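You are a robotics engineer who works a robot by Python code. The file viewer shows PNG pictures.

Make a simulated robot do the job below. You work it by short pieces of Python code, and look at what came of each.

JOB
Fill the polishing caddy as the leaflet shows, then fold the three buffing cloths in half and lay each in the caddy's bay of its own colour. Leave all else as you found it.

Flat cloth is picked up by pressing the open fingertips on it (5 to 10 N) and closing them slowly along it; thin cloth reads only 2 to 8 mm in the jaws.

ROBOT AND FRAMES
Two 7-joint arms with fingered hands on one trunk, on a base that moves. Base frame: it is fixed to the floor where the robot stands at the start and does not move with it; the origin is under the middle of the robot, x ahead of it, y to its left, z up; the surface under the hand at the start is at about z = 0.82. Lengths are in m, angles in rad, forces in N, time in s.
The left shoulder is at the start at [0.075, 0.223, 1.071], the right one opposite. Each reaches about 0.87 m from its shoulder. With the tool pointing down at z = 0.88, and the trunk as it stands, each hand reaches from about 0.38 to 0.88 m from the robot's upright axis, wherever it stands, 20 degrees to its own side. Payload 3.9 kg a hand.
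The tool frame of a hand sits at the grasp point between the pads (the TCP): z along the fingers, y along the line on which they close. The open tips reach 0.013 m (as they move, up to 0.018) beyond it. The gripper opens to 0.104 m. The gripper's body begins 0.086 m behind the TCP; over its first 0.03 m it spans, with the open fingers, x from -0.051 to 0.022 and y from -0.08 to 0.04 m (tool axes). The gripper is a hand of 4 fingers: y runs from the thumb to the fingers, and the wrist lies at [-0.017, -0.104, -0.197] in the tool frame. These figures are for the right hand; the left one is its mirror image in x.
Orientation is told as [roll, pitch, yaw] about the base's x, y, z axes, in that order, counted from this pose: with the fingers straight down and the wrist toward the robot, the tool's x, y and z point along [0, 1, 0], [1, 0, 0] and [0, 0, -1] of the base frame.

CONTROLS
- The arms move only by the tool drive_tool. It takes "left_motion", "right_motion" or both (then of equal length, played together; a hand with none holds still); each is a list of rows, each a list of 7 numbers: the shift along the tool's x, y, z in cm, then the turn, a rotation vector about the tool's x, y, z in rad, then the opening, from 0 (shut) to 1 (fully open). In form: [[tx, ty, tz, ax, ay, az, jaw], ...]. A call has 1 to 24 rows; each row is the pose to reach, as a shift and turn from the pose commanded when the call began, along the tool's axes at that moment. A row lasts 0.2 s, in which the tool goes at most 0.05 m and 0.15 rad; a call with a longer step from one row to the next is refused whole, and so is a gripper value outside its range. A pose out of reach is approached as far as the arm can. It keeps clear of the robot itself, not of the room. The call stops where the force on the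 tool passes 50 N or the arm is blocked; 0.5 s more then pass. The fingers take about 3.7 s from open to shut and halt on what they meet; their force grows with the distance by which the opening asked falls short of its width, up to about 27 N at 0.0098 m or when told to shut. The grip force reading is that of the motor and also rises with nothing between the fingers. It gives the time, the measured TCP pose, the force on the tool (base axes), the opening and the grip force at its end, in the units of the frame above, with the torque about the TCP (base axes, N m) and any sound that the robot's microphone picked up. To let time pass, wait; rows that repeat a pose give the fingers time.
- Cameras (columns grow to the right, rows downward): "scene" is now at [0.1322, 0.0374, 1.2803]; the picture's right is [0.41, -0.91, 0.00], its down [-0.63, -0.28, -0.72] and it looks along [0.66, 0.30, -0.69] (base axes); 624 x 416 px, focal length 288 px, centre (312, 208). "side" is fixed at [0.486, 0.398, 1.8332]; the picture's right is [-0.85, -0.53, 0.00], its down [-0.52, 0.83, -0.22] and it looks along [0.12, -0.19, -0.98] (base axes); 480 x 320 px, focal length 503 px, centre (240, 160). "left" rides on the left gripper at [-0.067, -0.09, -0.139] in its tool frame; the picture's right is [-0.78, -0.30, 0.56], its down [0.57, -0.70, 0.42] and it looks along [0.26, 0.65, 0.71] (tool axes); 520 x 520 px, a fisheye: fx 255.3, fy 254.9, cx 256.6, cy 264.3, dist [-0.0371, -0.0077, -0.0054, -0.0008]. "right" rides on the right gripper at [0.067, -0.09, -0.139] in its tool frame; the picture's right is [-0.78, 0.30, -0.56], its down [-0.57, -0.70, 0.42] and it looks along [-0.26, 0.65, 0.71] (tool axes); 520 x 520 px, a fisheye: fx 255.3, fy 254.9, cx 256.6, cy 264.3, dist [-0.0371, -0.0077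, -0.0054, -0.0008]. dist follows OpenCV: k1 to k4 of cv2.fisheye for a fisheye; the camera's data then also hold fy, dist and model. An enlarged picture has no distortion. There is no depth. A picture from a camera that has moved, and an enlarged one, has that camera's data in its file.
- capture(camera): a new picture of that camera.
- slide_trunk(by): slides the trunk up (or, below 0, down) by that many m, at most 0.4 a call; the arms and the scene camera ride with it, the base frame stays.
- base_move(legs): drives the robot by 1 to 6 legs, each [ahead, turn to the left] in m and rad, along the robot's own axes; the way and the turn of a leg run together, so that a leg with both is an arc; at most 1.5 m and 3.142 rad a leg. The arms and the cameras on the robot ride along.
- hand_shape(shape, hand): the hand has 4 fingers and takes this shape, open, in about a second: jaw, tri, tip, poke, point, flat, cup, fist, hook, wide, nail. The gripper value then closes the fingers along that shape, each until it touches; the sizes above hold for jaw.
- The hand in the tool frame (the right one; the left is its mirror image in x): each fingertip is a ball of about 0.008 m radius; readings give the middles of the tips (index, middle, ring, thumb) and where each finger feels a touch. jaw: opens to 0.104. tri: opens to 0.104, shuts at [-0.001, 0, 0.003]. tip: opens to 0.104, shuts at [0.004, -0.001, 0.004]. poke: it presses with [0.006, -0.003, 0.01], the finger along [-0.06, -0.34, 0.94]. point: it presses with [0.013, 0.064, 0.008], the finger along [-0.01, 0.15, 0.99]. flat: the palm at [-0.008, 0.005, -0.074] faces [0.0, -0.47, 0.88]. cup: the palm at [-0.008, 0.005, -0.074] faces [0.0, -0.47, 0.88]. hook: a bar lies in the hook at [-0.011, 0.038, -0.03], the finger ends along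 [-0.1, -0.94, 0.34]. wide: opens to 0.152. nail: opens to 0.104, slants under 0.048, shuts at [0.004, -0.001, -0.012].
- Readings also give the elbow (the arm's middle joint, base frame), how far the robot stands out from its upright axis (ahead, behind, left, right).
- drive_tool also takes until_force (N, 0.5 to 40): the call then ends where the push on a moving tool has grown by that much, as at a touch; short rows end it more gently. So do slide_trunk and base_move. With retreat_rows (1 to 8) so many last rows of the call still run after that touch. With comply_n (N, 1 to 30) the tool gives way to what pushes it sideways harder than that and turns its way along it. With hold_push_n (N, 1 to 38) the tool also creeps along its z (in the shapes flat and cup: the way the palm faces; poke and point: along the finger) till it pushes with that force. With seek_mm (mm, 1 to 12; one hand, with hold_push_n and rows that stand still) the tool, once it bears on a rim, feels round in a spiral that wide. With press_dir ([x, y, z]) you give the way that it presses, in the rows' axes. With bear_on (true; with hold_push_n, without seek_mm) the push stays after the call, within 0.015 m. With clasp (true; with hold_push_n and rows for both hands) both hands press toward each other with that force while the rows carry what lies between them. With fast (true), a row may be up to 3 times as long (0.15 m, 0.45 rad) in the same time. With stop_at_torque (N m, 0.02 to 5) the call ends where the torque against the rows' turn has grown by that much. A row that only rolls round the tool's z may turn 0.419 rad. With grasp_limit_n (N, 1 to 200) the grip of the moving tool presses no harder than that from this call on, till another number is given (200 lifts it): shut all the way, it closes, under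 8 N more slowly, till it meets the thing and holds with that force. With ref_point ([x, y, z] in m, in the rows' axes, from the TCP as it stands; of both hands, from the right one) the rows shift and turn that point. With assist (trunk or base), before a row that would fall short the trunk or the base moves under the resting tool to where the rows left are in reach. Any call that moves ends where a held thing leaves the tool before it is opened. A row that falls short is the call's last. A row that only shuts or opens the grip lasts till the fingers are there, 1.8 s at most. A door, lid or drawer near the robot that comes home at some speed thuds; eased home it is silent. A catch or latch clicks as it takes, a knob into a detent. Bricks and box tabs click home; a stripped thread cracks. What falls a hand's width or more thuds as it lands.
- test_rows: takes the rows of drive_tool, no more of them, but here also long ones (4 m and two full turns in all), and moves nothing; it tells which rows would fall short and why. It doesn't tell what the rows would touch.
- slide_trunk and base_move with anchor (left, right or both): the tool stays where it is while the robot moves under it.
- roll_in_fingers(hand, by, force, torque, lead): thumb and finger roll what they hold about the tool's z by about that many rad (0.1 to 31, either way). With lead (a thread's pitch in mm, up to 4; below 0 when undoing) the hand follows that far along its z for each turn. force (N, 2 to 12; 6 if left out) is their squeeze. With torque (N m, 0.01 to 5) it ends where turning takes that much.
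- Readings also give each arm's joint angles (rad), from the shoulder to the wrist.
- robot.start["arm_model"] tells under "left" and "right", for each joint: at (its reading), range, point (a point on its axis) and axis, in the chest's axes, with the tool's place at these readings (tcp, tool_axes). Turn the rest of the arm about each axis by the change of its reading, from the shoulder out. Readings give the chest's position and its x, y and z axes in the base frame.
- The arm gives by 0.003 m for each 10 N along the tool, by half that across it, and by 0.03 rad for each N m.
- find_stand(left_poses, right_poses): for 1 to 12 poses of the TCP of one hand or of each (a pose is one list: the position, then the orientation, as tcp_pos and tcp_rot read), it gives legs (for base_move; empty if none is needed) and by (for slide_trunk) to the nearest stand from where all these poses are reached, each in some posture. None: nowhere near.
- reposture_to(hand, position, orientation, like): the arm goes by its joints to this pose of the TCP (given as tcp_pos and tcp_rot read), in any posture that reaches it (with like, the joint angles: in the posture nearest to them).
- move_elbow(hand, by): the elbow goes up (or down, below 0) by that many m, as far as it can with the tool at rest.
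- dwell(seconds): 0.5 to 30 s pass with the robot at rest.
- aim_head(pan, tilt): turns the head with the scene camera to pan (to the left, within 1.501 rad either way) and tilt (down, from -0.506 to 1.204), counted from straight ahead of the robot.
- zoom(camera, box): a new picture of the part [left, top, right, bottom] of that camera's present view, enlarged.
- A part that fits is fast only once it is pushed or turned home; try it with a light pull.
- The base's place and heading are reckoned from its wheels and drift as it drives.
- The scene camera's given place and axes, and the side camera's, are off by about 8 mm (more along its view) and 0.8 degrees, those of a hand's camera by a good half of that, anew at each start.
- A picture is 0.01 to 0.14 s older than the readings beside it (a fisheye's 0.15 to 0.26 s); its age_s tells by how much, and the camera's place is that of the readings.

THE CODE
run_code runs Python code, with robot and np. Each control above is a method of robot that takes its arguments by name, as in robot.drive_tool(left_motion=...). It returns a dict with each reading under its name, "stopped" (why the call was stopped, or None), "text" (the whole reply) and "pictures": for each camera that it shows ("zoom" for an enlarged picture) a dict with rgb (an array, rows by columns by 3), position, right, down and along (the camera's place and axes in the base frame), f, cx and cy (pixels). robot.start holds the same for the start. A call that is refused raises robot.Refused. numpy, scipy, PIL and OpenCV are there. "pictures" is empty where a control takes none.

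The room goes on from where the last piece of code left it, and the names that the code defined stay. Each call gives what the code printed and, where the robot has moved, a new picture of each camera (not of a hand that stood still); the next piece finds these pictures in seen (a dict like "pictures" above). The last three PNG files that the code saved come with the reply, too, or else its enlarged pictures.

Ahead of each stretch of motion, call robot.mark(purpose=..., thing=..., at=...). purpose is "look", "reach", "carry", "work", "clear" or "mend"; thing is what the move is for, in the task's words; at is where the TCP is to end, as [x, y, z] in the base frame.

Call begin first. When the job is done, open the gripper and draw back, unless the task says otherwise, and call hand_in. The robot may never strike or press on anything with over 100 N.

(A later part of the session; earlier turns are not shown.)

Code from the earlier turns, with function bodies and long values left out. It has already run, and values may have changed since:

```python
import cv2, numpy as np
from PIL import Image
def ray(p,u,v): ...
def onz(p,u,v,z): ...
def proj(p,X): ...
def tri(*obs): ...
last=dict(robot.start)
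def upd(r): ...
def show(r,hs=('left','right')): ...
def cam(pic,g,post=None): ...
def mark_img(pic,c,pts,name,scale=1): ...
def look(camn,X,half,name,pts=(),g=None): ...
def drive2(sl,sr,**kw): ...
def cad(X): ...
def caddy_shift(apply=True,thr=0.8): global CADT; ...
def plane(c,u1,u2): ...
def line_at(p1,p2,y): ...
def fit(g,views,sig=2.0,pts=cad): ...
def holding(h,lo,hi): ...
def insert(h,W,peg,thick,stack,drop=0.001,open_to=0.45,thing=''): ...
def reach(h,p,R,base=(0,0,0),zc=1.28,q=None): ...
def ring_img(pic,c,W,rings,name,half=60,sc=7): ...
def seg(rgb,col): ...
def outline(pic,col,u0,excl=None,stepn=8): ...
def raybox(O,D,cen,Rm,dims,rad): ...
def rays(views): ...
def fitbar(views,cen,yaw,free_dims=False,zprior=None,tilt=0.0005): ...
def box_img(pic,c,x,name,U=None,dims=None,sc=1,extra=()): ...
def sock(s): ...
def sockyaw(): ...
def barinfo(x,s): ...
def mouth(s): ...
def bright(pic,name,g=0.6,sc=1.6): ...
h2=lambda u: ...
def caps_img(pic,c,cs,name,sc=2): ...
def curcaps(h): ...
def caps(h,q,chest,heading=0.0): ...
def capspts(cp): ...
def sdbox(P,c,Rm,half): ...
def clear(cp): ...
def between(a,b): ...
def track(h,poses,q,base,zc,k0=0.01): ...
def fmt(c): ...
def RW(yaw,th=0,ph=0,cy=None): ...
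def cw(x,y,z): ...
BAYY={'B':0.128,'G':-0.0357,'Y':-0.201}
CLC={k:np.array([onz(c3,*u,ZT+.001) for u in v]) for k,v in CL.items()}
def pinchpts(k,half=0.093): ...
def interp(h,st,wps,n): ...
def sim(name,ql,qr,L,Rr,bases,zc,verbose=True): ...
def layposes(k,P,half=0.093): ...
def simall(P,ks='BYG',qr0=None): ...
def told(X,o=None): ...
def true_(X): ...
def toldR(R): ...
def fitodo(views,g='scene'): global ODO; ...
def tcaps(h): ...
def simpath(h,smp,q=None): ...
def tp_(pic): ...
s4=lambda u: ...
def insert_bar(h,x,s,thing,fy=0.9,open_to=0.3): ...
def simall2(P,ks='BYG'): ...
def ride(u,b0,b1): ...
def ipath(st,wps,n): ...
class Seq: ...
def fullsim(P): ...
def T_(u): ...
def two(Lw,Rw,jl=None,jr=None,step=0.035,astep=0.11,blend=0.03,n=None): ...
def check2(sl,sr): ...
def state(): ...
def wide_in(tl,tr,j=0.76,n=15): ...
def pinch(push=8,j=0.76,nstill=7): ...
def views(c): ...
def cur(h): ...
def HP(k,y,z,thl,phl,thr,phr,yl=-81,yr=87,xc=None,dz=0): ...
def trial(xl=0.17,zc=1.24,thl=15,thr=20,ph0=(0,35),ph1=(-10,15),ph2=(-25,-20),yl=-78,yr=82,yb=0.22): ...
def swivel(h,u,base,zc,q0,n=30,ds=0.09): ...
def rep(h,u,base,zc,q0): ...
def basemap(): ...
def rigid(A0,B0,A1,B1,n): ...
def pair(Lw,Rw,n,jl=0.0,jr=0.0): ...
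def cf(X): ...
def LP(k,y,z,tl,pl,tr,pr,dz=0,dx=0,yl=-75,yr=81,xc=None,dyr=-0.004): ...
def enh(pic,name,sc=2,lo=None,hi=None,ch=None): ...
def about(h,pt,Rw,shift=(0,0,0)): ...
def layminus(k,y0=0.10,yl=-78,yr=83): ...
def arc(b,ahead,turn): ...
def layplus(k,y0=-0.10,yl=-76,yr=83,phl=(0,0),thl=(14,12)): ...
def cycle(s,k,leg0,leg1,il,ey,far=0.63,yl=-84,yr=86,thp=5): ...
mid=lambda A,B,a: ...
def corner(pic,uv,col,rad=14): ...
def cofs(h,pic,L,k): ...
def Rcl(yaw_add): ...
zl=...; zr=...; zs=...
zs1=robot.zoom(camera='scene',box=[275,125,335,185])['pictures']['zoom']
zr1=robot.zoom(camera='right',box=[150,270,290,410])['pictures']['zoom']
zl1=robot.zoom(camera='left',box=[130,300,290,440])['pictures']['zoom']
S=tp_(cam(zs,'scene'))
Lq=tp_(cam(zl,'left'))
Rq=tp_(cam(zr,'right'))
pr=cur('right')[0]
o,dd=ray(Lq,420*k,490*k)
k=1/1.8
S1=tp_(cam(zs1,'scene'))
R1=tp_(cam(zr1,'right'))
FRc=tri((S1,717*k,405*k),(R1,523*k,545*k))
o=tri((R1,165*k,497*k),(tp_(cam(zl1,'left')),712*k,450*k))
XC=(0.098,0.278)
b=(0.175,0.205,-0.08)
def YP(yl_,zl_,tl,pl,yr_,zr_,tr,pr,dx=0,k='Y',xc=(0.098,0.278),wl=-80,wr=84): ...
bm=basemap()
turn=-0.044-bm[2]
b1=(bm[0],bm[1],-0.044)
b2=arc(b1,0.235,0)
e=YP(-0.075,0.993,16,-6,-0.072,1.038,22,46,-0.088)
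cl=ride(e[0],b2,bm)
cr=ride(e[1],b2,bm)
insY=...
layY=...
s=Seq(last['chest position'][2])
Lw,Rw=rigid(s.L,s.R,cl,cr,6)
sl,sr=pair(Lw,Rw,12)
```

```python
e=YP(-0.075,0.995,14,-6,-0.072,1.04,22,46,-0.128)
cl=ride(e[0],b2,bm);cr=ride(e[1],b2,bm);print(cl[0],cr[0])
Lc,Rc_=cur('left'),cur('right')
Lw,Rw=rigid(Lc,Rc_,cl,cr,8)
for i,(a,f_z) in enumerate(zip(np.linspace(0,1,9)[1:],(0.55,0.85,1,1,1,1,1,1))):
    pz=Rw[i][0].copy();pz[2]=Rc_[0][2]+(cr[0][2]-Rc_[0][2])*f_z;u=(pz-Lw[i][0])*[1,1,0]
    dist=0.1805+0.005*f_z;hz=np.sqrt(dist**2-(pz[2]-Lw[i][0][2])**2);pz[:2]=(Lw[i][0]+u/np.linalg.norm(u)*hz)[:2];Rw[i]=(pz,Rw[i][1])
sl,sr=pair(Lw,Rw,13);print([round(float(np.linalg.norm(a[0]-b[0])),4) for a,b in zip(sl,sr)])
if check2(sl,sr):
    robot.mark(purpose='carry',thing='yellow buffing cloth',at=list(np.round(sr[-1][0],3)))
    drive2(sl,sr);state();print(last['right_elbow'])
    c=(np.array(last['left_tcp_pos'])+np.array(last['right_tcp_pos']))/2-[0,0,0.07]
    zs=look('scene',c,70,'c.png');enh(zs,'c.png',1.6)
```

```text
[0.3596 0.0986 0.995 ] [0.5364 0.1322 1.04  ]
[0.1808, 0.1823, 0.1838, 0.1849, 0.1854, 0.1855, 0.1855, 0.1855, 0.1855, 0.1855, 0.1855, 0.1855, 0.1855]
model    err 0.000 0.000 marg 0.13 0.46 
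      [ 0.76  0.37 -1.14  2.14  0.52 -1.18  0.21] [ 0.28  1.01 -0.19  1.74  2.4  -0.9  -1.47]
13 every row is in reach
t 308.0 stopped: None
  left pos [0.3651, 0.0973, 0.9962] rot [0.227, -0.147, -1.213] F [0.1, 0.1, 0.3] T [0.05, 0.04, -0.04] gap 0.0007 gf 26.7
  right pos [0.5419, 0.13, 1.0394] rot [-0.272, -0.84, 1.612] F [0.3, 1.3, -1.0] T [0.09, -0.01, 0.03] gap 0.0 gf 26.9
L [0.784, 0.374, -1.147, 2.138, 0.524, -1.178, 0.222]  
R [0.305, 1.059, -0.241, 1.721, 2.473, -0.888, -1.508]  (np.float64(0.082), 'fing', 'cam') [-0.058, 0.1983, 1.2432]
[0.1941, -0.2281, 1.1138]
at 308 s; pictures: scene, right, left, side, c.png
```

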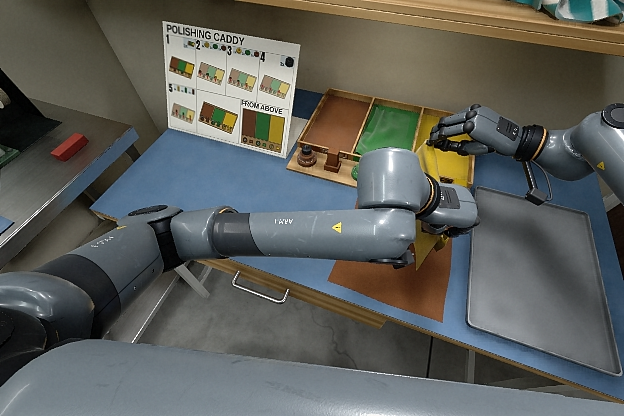

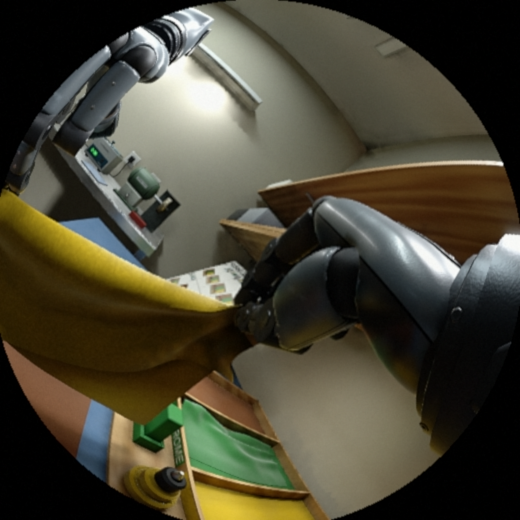

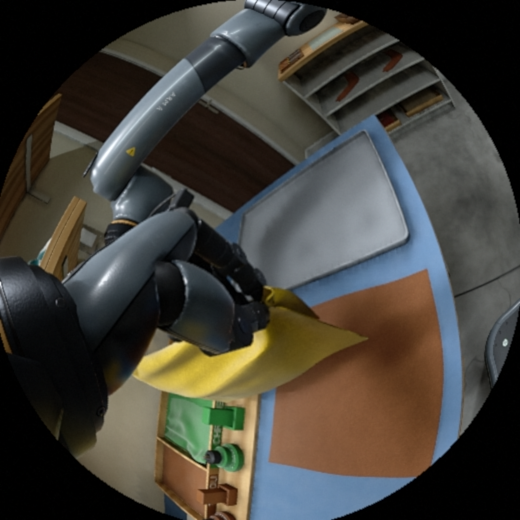

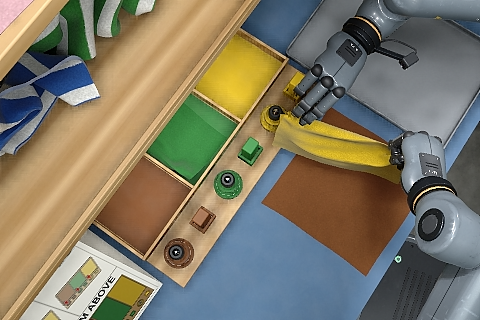

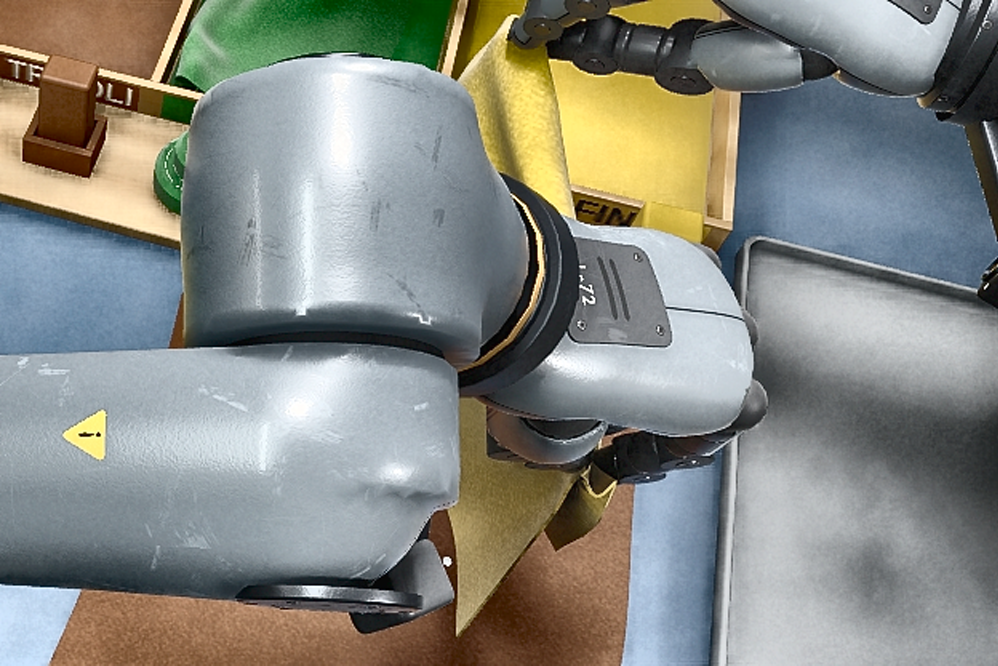

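```python
print(last['left_fingertips'])
zl1=robot.zoom(camera='left',box=[225,255,325,355])['pictures']['zoom'];enh(zl1,'a.png',1.6)
zl=robot.zoom(camera='left',box=[130,220,380,440])['pictures']['zoom'];enh(zl,'b.png',1.6)
zd=robot.zoom(camera='side',box=[255,85,435,205])['pictures']['zoom'];enh(zd,'c.png',2.2)
```

```text
[[-0.0084, 0.0144, 0.0052], [0.0112, -0.0015, -0.001], [0.0295, -0.0043, -0.0643], [-0.0014, 0.0001, -0.0014]]
at 309 s; pictures: a.png, b.png, c.png
```

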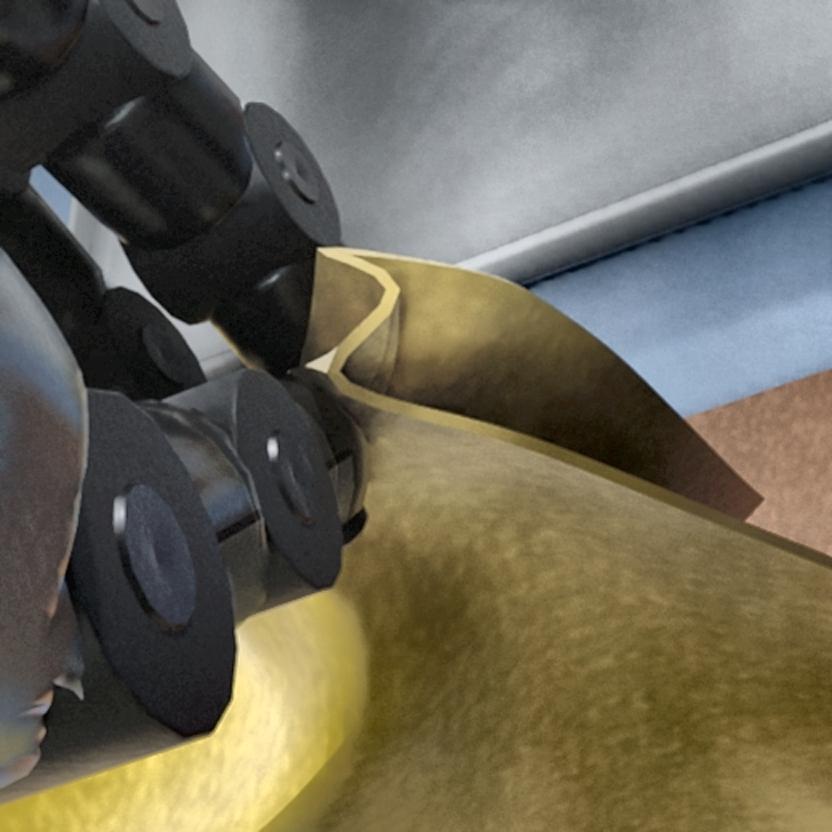

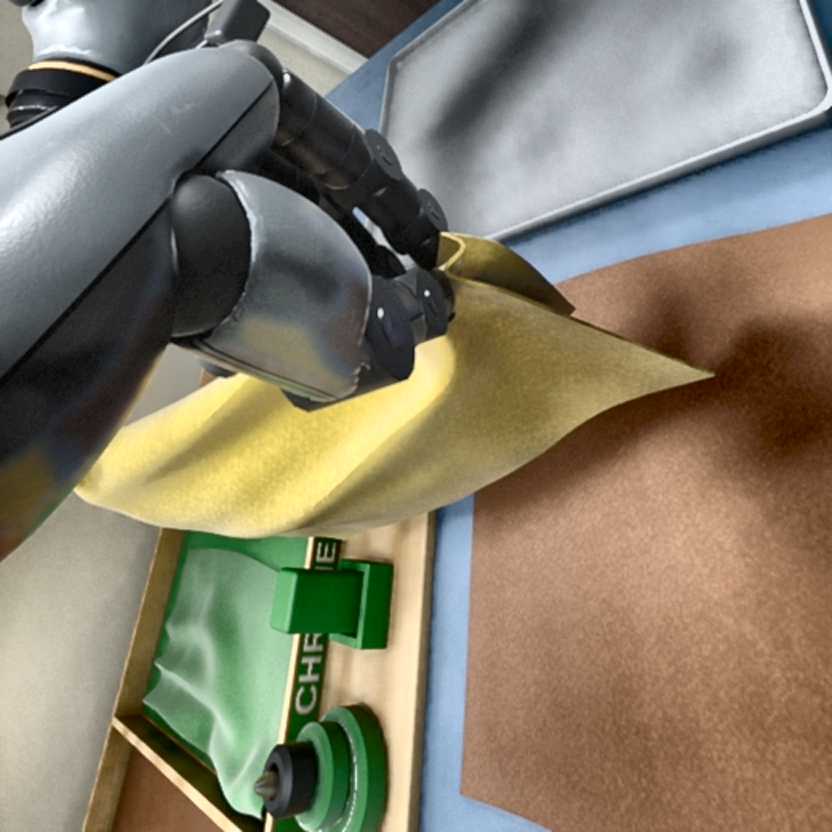

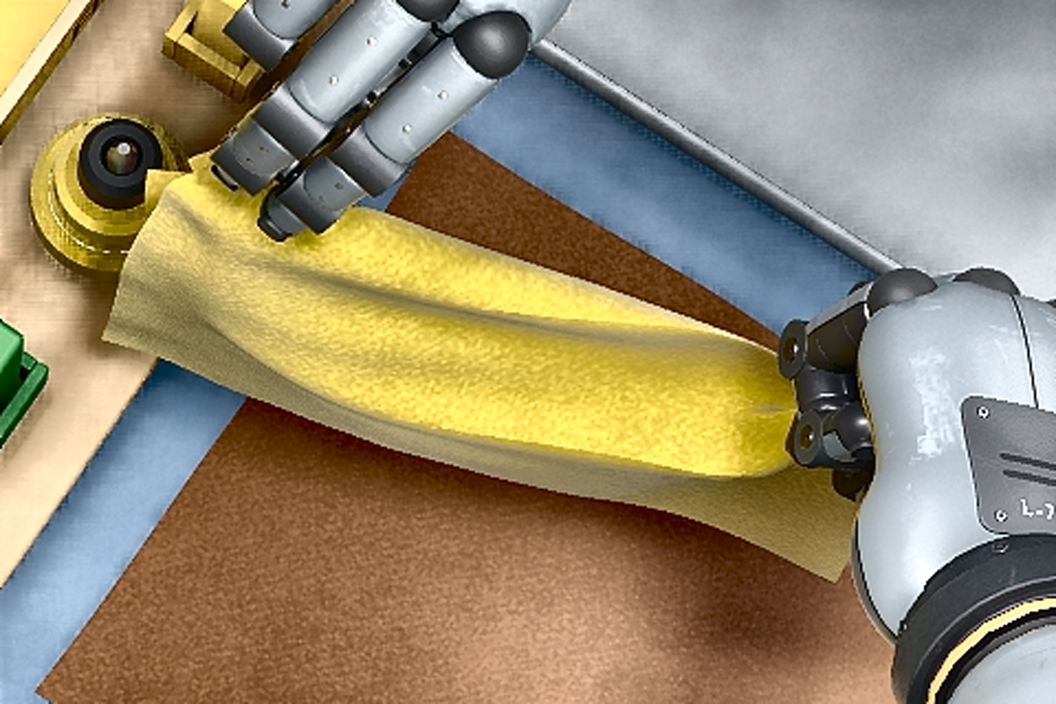

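```python
S=tp_(cam(zs,'scene'));Lq=tp_(cam(zl,'left'));Sd=cam(zd,'side');Rq=tp_(cam(seen['right'],'right'));k=1/1.6
NLc=tri((S,457*k,637*k),(Lq,715*k,375*k),(Sd,837/2.2,582/2.2));NRc=tri((S,557*k,550*k),(Lq,575*k,313*k));FLc=tri((Sd,103/2.2,340/2.2),(Rq,141,425))
pl,pr=cur('left')[0],cur('right')[0];u=(pr-pl)*[1,1,0];u/=np.linalg.norm(u);v=np.array([-u[1],u[0],0]);M=np.array([u,v,[0,0,1]])
print('NL',M@(NLc[0]-pl),NLc[1],'NR',M@(NRc[0]-pl),NRc[1],'FL',M@(FLc[0]-pr),FLc)
s=Seq(last['chest position'][2]);s.base('turn',b1);s.base('fwd',b2);print(cf(s.L[0])-[0,BAYY['Y'],0],cf(s.R[0])-[0,BAYY['Y'],0])
```

```text
NL [-0.0329  0.0131 -0.102 ] [0.0011 0.001  0.0001] NR [ 0.0077 -0.028  -0.0903] [0.001 0.001] FL [ 0.0316  0.0197 -0.1675] (array([0.5649, 0.1569, 0.8719]), array([0.0043, 0.0043]))
turn     err 0.000 0.000 marg 0.37 0.43 
fwd      err 0.000 0.000 marg 0.37 0.60 Rshelf 0.046(j6)
[-0.0289 -0.076   0.9962] [ 0.1509 -0.0768  1.0394]
at 309 s; pictures: none, as the robot has not moved
```

```python
robot.mark(purpose='carry',thing='yellow buffing cloth',at=list(np.round(told(s.R[0]),3)))
r=upd(robot.base_move(legs=[[0,turn-0.010],[0.238,0]]));show(r);print(r['robot x, y, heading'],r['chest position'])
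zs=robot.zoom(camera='scene',box=[170,150,440,330])['pictures']['zoom']
pts=[told(cad(k)) for k in('PY','PG','PB','plNL','plNR')]+[told(CLC['B'][0])]
mark_img(zs,cam(zs,'scene'),pts,'c.png');Image.open('c.png').resize((1248,832),Image.BICUBIC).save('c.png')
print([np.round(2*proj(cam(zs,'scene'),p),1).tolist() for p in pts])
zd=robot.zoom(camera='side',box=[195,10,375,130])['pictures']['zoom'];enh(zd,'b.png',2.2)
```

```text
t 312.1 stopped: None
  left pos [0.5673, -0.0131, 0.997] rot [0.231, -0.147, -1.454] F [-0.1, 0.5, 0.3] T [-0.01, 0.0, -0.02] gap 0.0007 gf 26.8
  right pos [0.7471, -0.0234, 1.0405] rot [-0.274, -0.841, 1.37] F [0.5, 1.4, -1.2] T [0.12, -0.05, 0.03] gap 0.0 gf 27.1
[0.1855, 0.1844, -0.051] [0.1798, 0.1857, 1.2434]
[[903.7, 417.7], [555.3, 387.8], [219.6, 357.0], [137.6, 488.1], [1136.4, 585.6], [557.3, 600.2]]
at 313 s; pictures: scene, right, left, side, c.png, b.png
```

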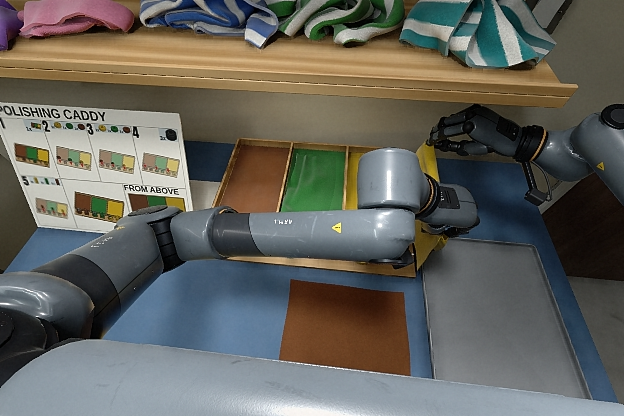

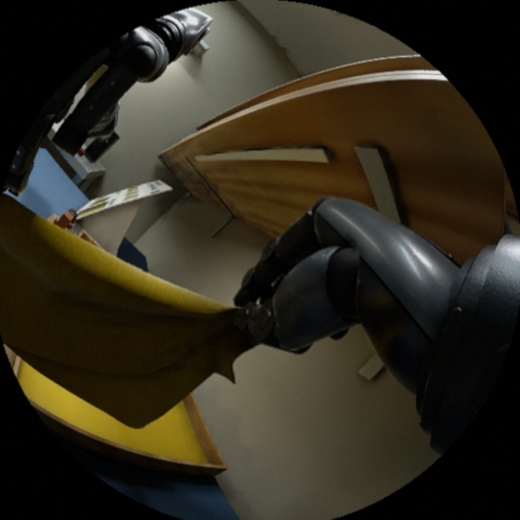

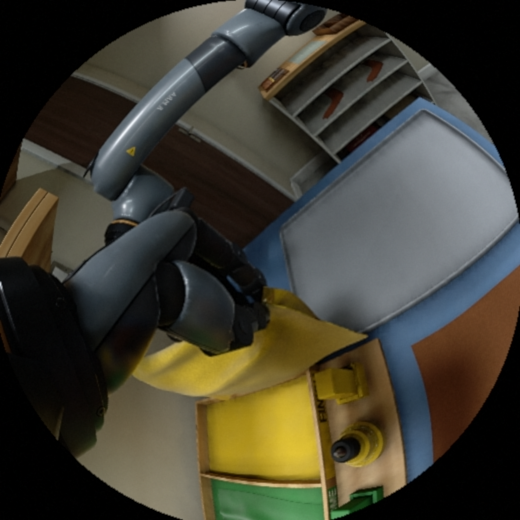

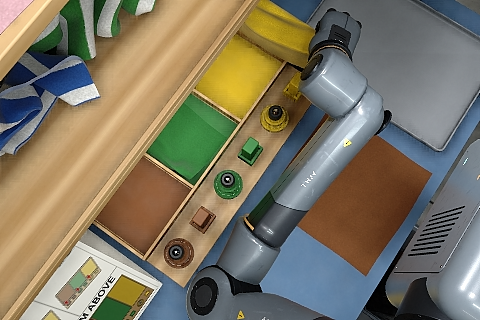

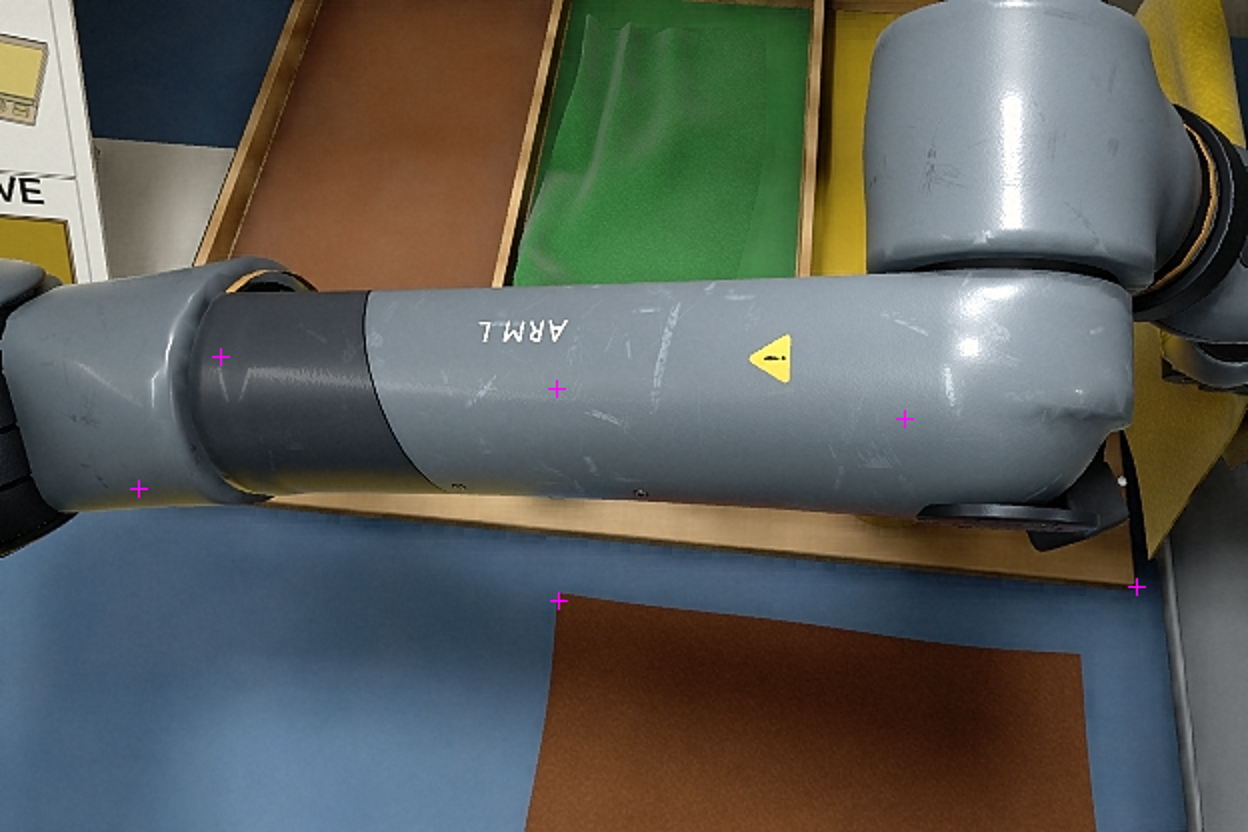

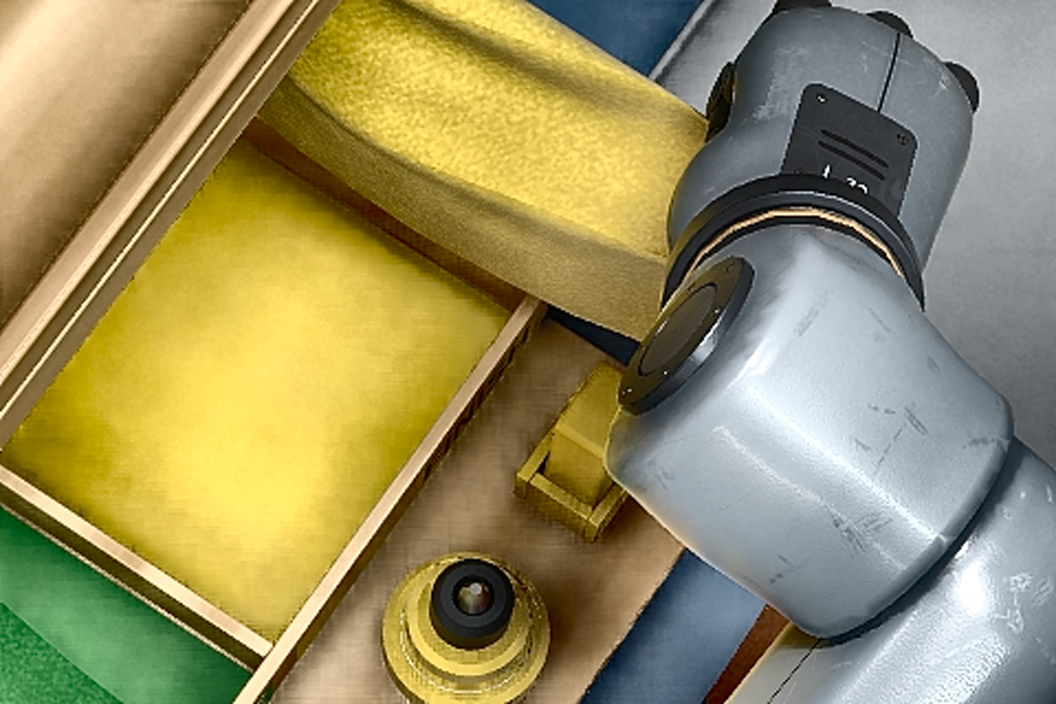

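```python
Lq=tp_(cam(seen['left'],'left'));Rq=tp_(cam(seen['right'],'right'));yc=BAYY['Y']
ptsL=[cad('PY'),cw(0.052,yc+0.079,0.853),cw(0.333,yc+0.079,0.853),cw(0.333,yc-0.079,0.853),cw(0.052,yc-0.079,0.853)]
zl=robot.zoom(camera='left',box=[180,340,400,510])['pictures']['zoom'];Lz=tp_(cam(zl,'left'));mark_img(zl,Lz,ptsL,'a.png');Image.open('a.png').resize((1040,1040),Image.BICUBIC).save('a.png')
print([np.round(2*proj(Lz,p),0).tolist() for p in ptsL])
ptsR=[cw(0.333,yc-0.079,0.853),cw(0.333,yc,0.853),cw(0.333,yc,0.831),cw(0.25,yc-0.079,0.853),cw(0.15,yc-0.079,0.853)]
zr=robot.zoom(camera='right',box=[70,340,250,500])['pictures']['zoom'];Rz_=tp_(cam(zr,'right'));mark_img(zr,Rz_,ptsR,'b.png');bright({'rgb':np.array(Image.open('b.png').convert('RGB'))},'b.png',g=0.5,sc=2)
print([np.round(2*proj(Rz_,p),0).tolist() for p in ptsR])
print(cf(cur('left')[0])-[0,yc,0],cf(cur('right')[0])-[0,yc,0])
```

```text
[[377.0, 598.0], [361.0, 706.0], [93.0, 659.0], [110.0, 455.0], [294.0, 383.0]]
[[977.0, 505.0], [939.0, 359.0], [915.0, 384.0], [856.0, 502.0], [614.0, 496.0]]
[-0.0259 -0.0773  0.997 ] [ 0.1542 -0.0786  1.0405]
at 313 s; pictures: a.png, b.png
```

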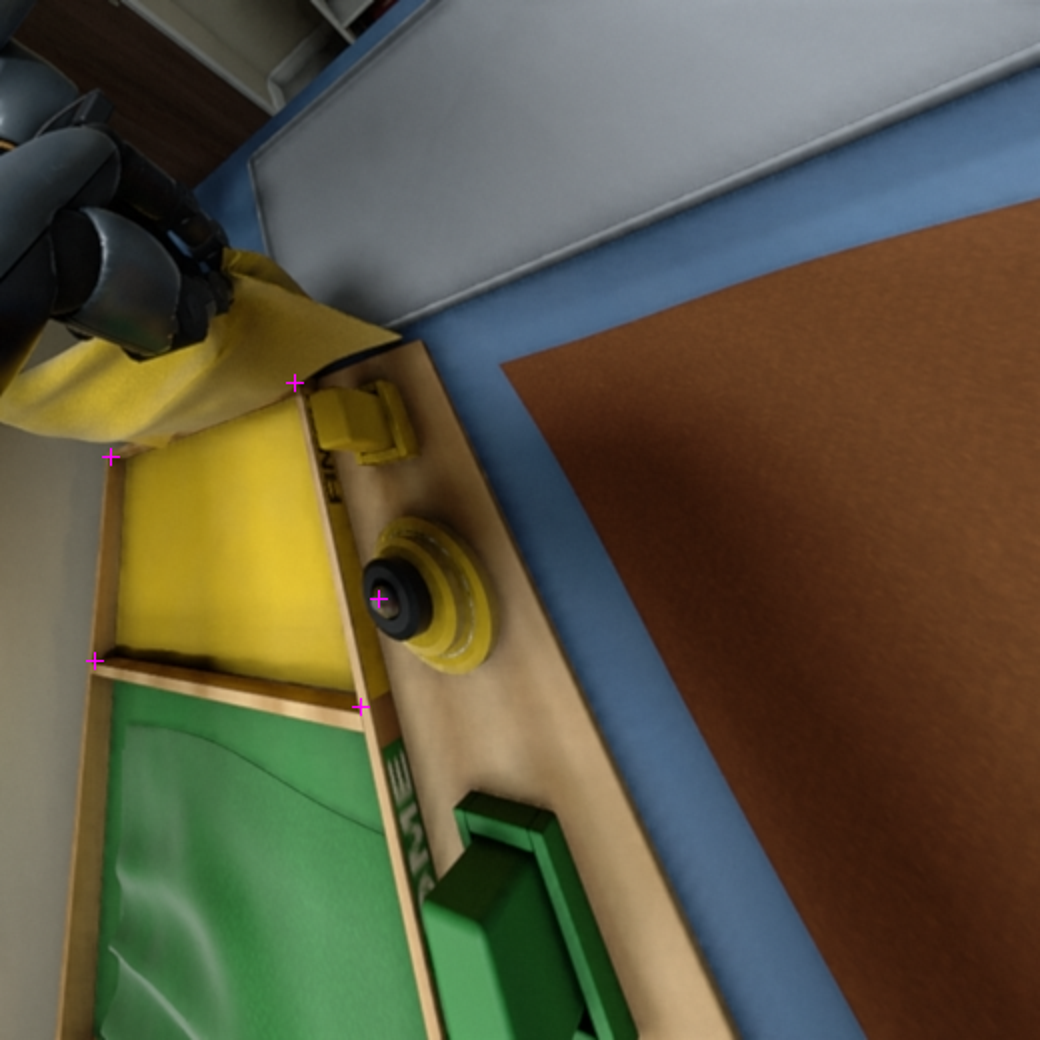

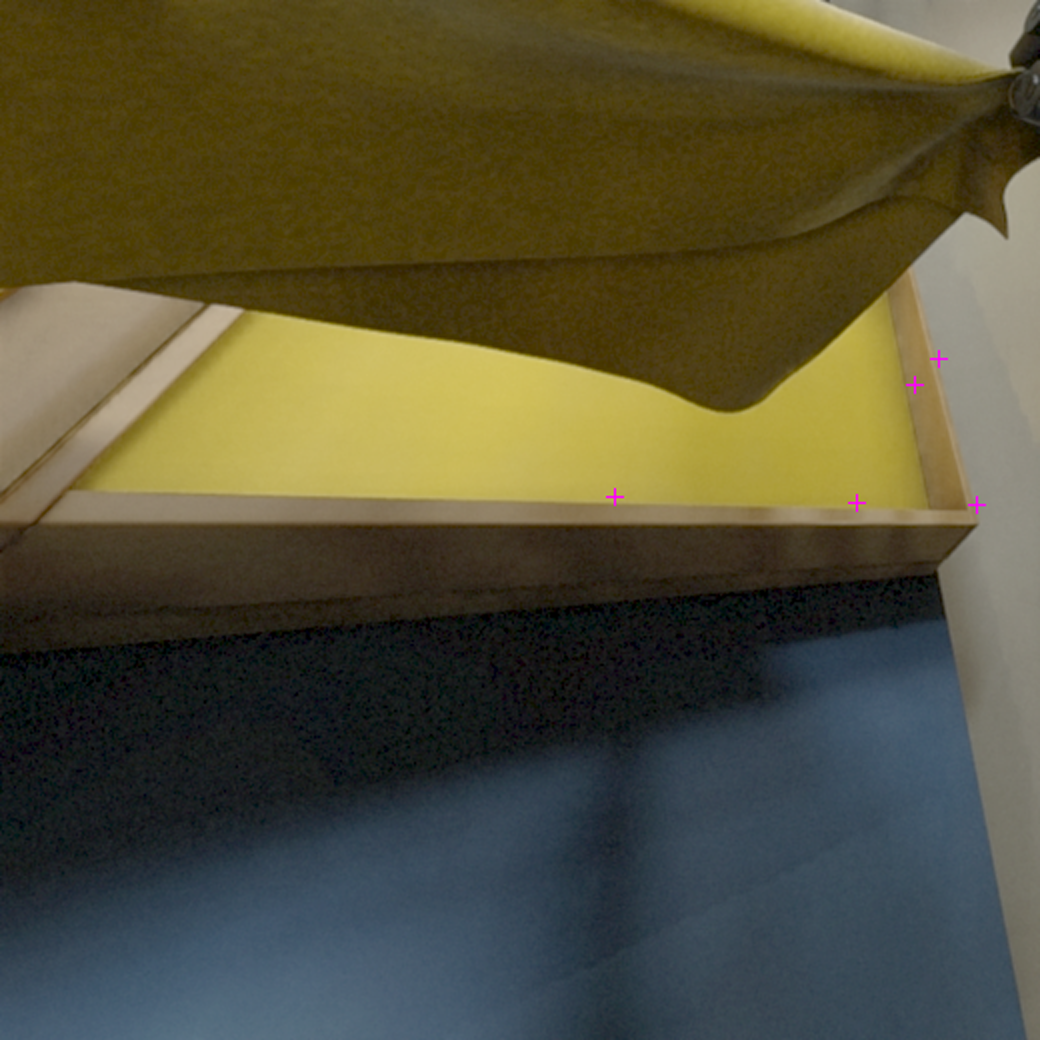

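```python
xc=(0.098,0.276)
insY=[YP(-0.078,0.992,18,-7,-0.075,1.038,23,47,-0.06,xc=xc),YP(-0.076,0.968,20,-8,-0.075,1.028,23,46,-0.005,xc=xc),YP(-0.075,0.940,16,-8,-0.075,1.004,22,42,xc=xc)]
sl,sr=pair([u[0] for u in insY],[u[1] for u in insY],10);print([round(float(np.linalg.norm(a[0]-b[0])),4) for a,b in zip(sl,sr)])
if check2(sl,sr):
    robot.mark(purpose='carry',thing='yellow buffing cloth',at=list(np.round(sr[-1][0],3)))
    drive2(sl,sr);state();print(last['right_elbow'])
    zl=robot.zoom(camera='left',box=[130,220,400,490])['pictures']['zoom'];enh(zl,'a.png',1.8)
    zr=robot.zoom(camera='right',box=[40,290,270,500])['pictures']['zoom'];enh(zr,'b.png',1.8)
    zd=robot.zoom(camera='side',box=[185,10,335,110])['pictures']['zoom'];enh(zd,'c.png',2.2)
```

```text
[0.1851, 0.1848, 0.1844, 0.184, 0.1846, 0.1858, 0.1871, 0.1882, 0.1889, 0.1892]
model    err 0.000 0.000 marg 0.39 0.44 Lshelf 0.023(j6) Rshelf 0.048(j6)
      [ 0.85  0.37 -1.11  1.74  0.7  -0.85 -0.03] [ 0.7   0.67 -0.22  1.09  2.09 -1.17 -1.54]
10 every row is in reach
t 315.9 stopped: None
  left pos [0.6936, -0.0171, 0.9387] rot [0.248, -0.189, -1.445] F [0.2, 0.0, 0.6] T [0.09, -0.01, -0.02] gap 0.0007 gf 27.3
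  right pos [0.8706, -0.0299, 1.0025] rot [-0.288, -0.766, 1.384] F [0.5, 1.3, -0.4] T [-0.01, 0.0, 0.03] gap 0.0 gf 27.1
L [0.838, 0.363, -1.101, 1.742, 0.693, -0.857, -0.033] shelf 0.035(j6) 
R [0.738, 0.763, -0.387, 1.075, 2.272, -1.107, -1.604] shelf 0.051(j6) (np.float64(0.09), 'fing', 'cam') [0.183, 0.1857, 1.2442]
[0.4439, -0.2161, 1.1159]
at 317 s; pictures: scene, right, left, side, a.png, b.png, c.png
```

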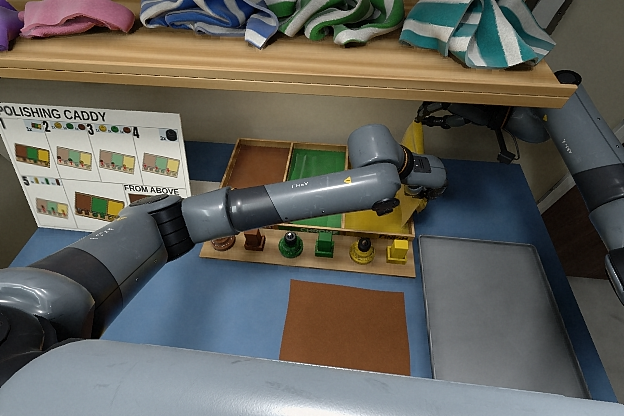

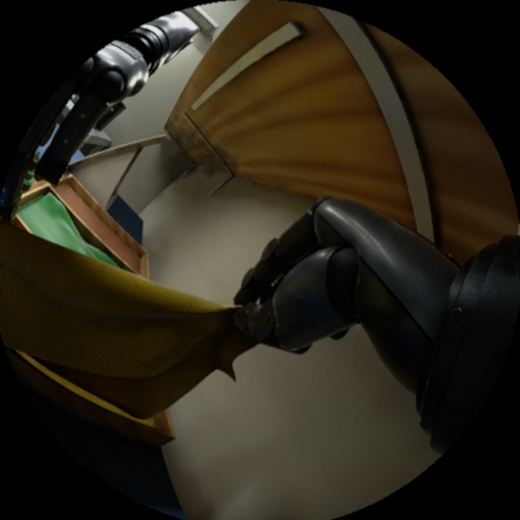

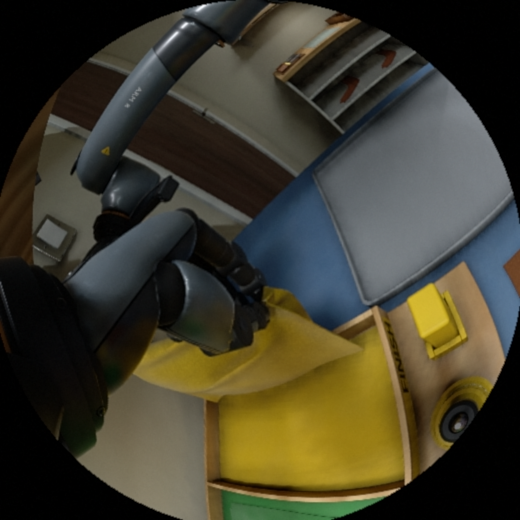

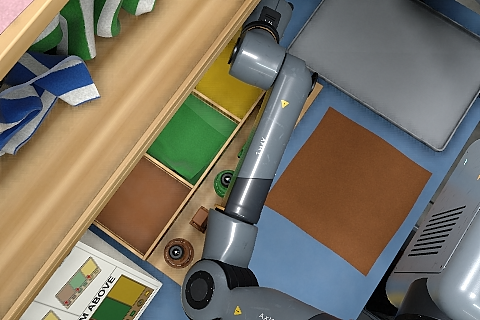

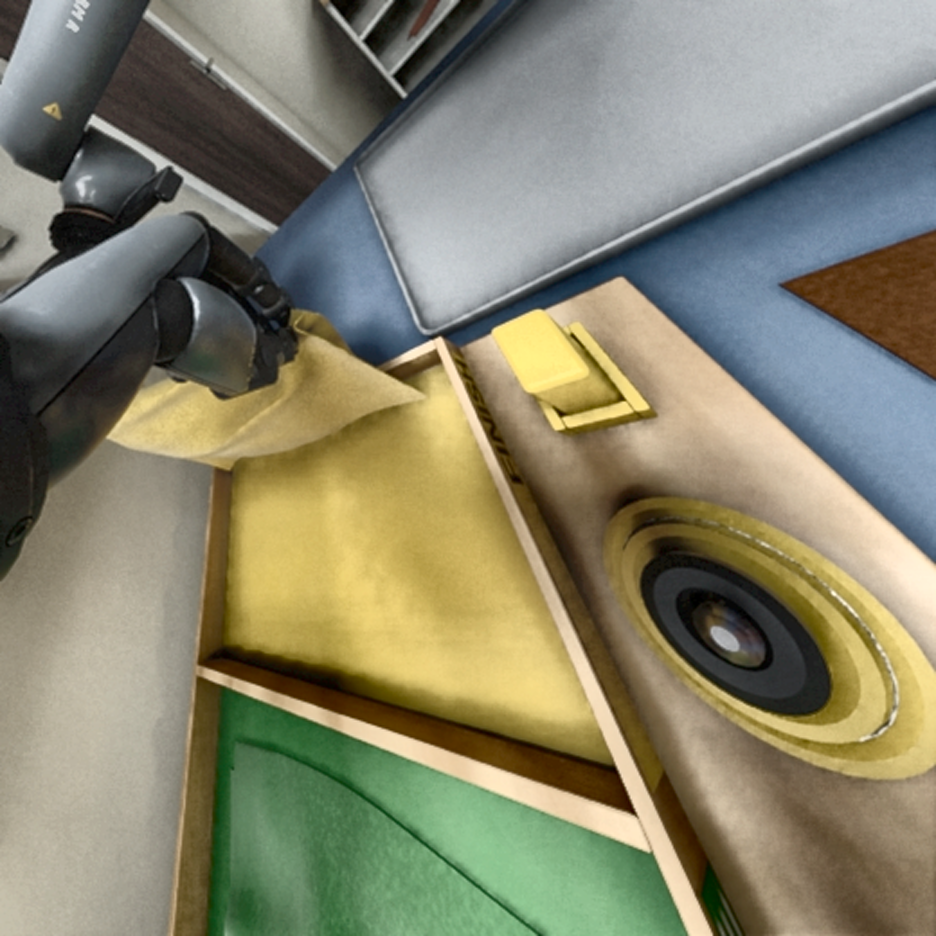

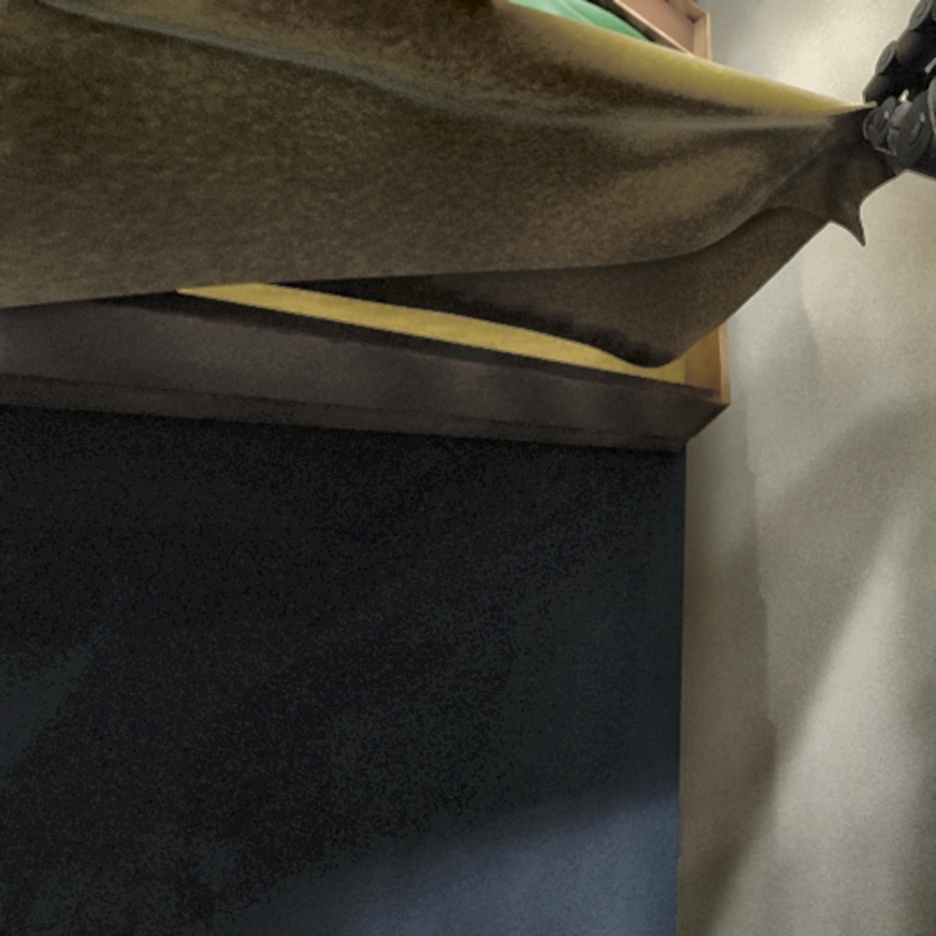

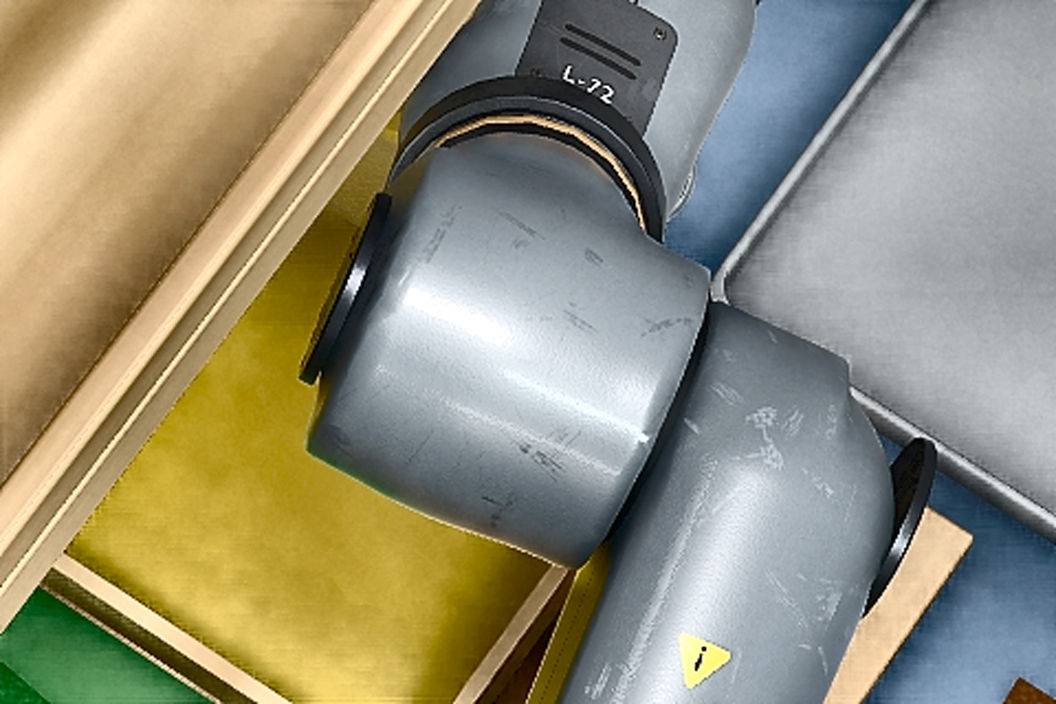

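```python
zl2=robot.zoom(camera='left',box=[170,355,270,435])['pictures']['zoom'];enh(zl2,'a.png',1.8)
zr2=robot.zoom(camera='right',box=[100,365,200,445])['pictures']['zoom'];enh(zr2,'b.png',1.8)
zs2=robot.zoom(camera='scene',box=[365,170,455,240])['pictures']['zoom'];enh(zs2,'c.png',1.6)
Lq=tp_(cam(zl,'left'));Rq=tp_(cam(zr,'right'));k=1/1.8;Y0=np.array([0,BAYY['Y'],0])
for z_ in(0.833,0.84,0.85):
    print(z_,'NL',cf(onz(Lq,425*k,398*k,z_))-Y0,'FL',cf(onz(Lq,232*k,469*k,z_))-Y0,'hem mid',cf(onz(Lq,330*k,432*k,z_))-Y0,'Rlow',cf(onz(Rq,655*k,366*k,z_))-Y0,cf(onz(Rq,500*k,325*k,z_))-Y0,cf(onz(Rq,300*k,288*k,z_))-Y0)
print(cf(cur('left')[0])-Y0,cf(cur('right')[0])-Y0)
```

```text
0.833 NL [ 0.0797 -0.0591  0.833 ] FL [ 0.3286 -0.0591  0.833 ] hem mid [ 0.1716 -0.0598  0.833 ] Rlow [ 0.3097 -0.0608  0.833 ] [ 0.2384 -0.0568  0.833 ] [ 0.1801 -0.0583  0.833 ]
0.84 NL [ 0.0765 -0.0565  0.84  ] FL [ 0.3172 -0.0566  0.84  ] hem mid [ 0.1653 -0.0572  0.84  ] Rlow [ 0.3042 -0.0662  0.84  ] [ 0.2355 -0.0624  0.84  ] [ 0.1793 -0.0638  0.84  ]
0.85 NL [ 0.0719 -0.0528  0.85  ] FL [ 0.3009 -0.0529  0.85  ] hem mid [ 0.1564 -0.0535  0.85  ] Rlow [ 0.2965 -0.0738  0.85  ] [ 0.2314 -0.0702  0.85  ] [ 0.1782 -0.0716  0.85  ]
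[ 0.1005 -0.075   0.9387] [ 0.2779 -0.0789  1.0025]
at 321 s; pictures: a.png, b.png, c.png
```

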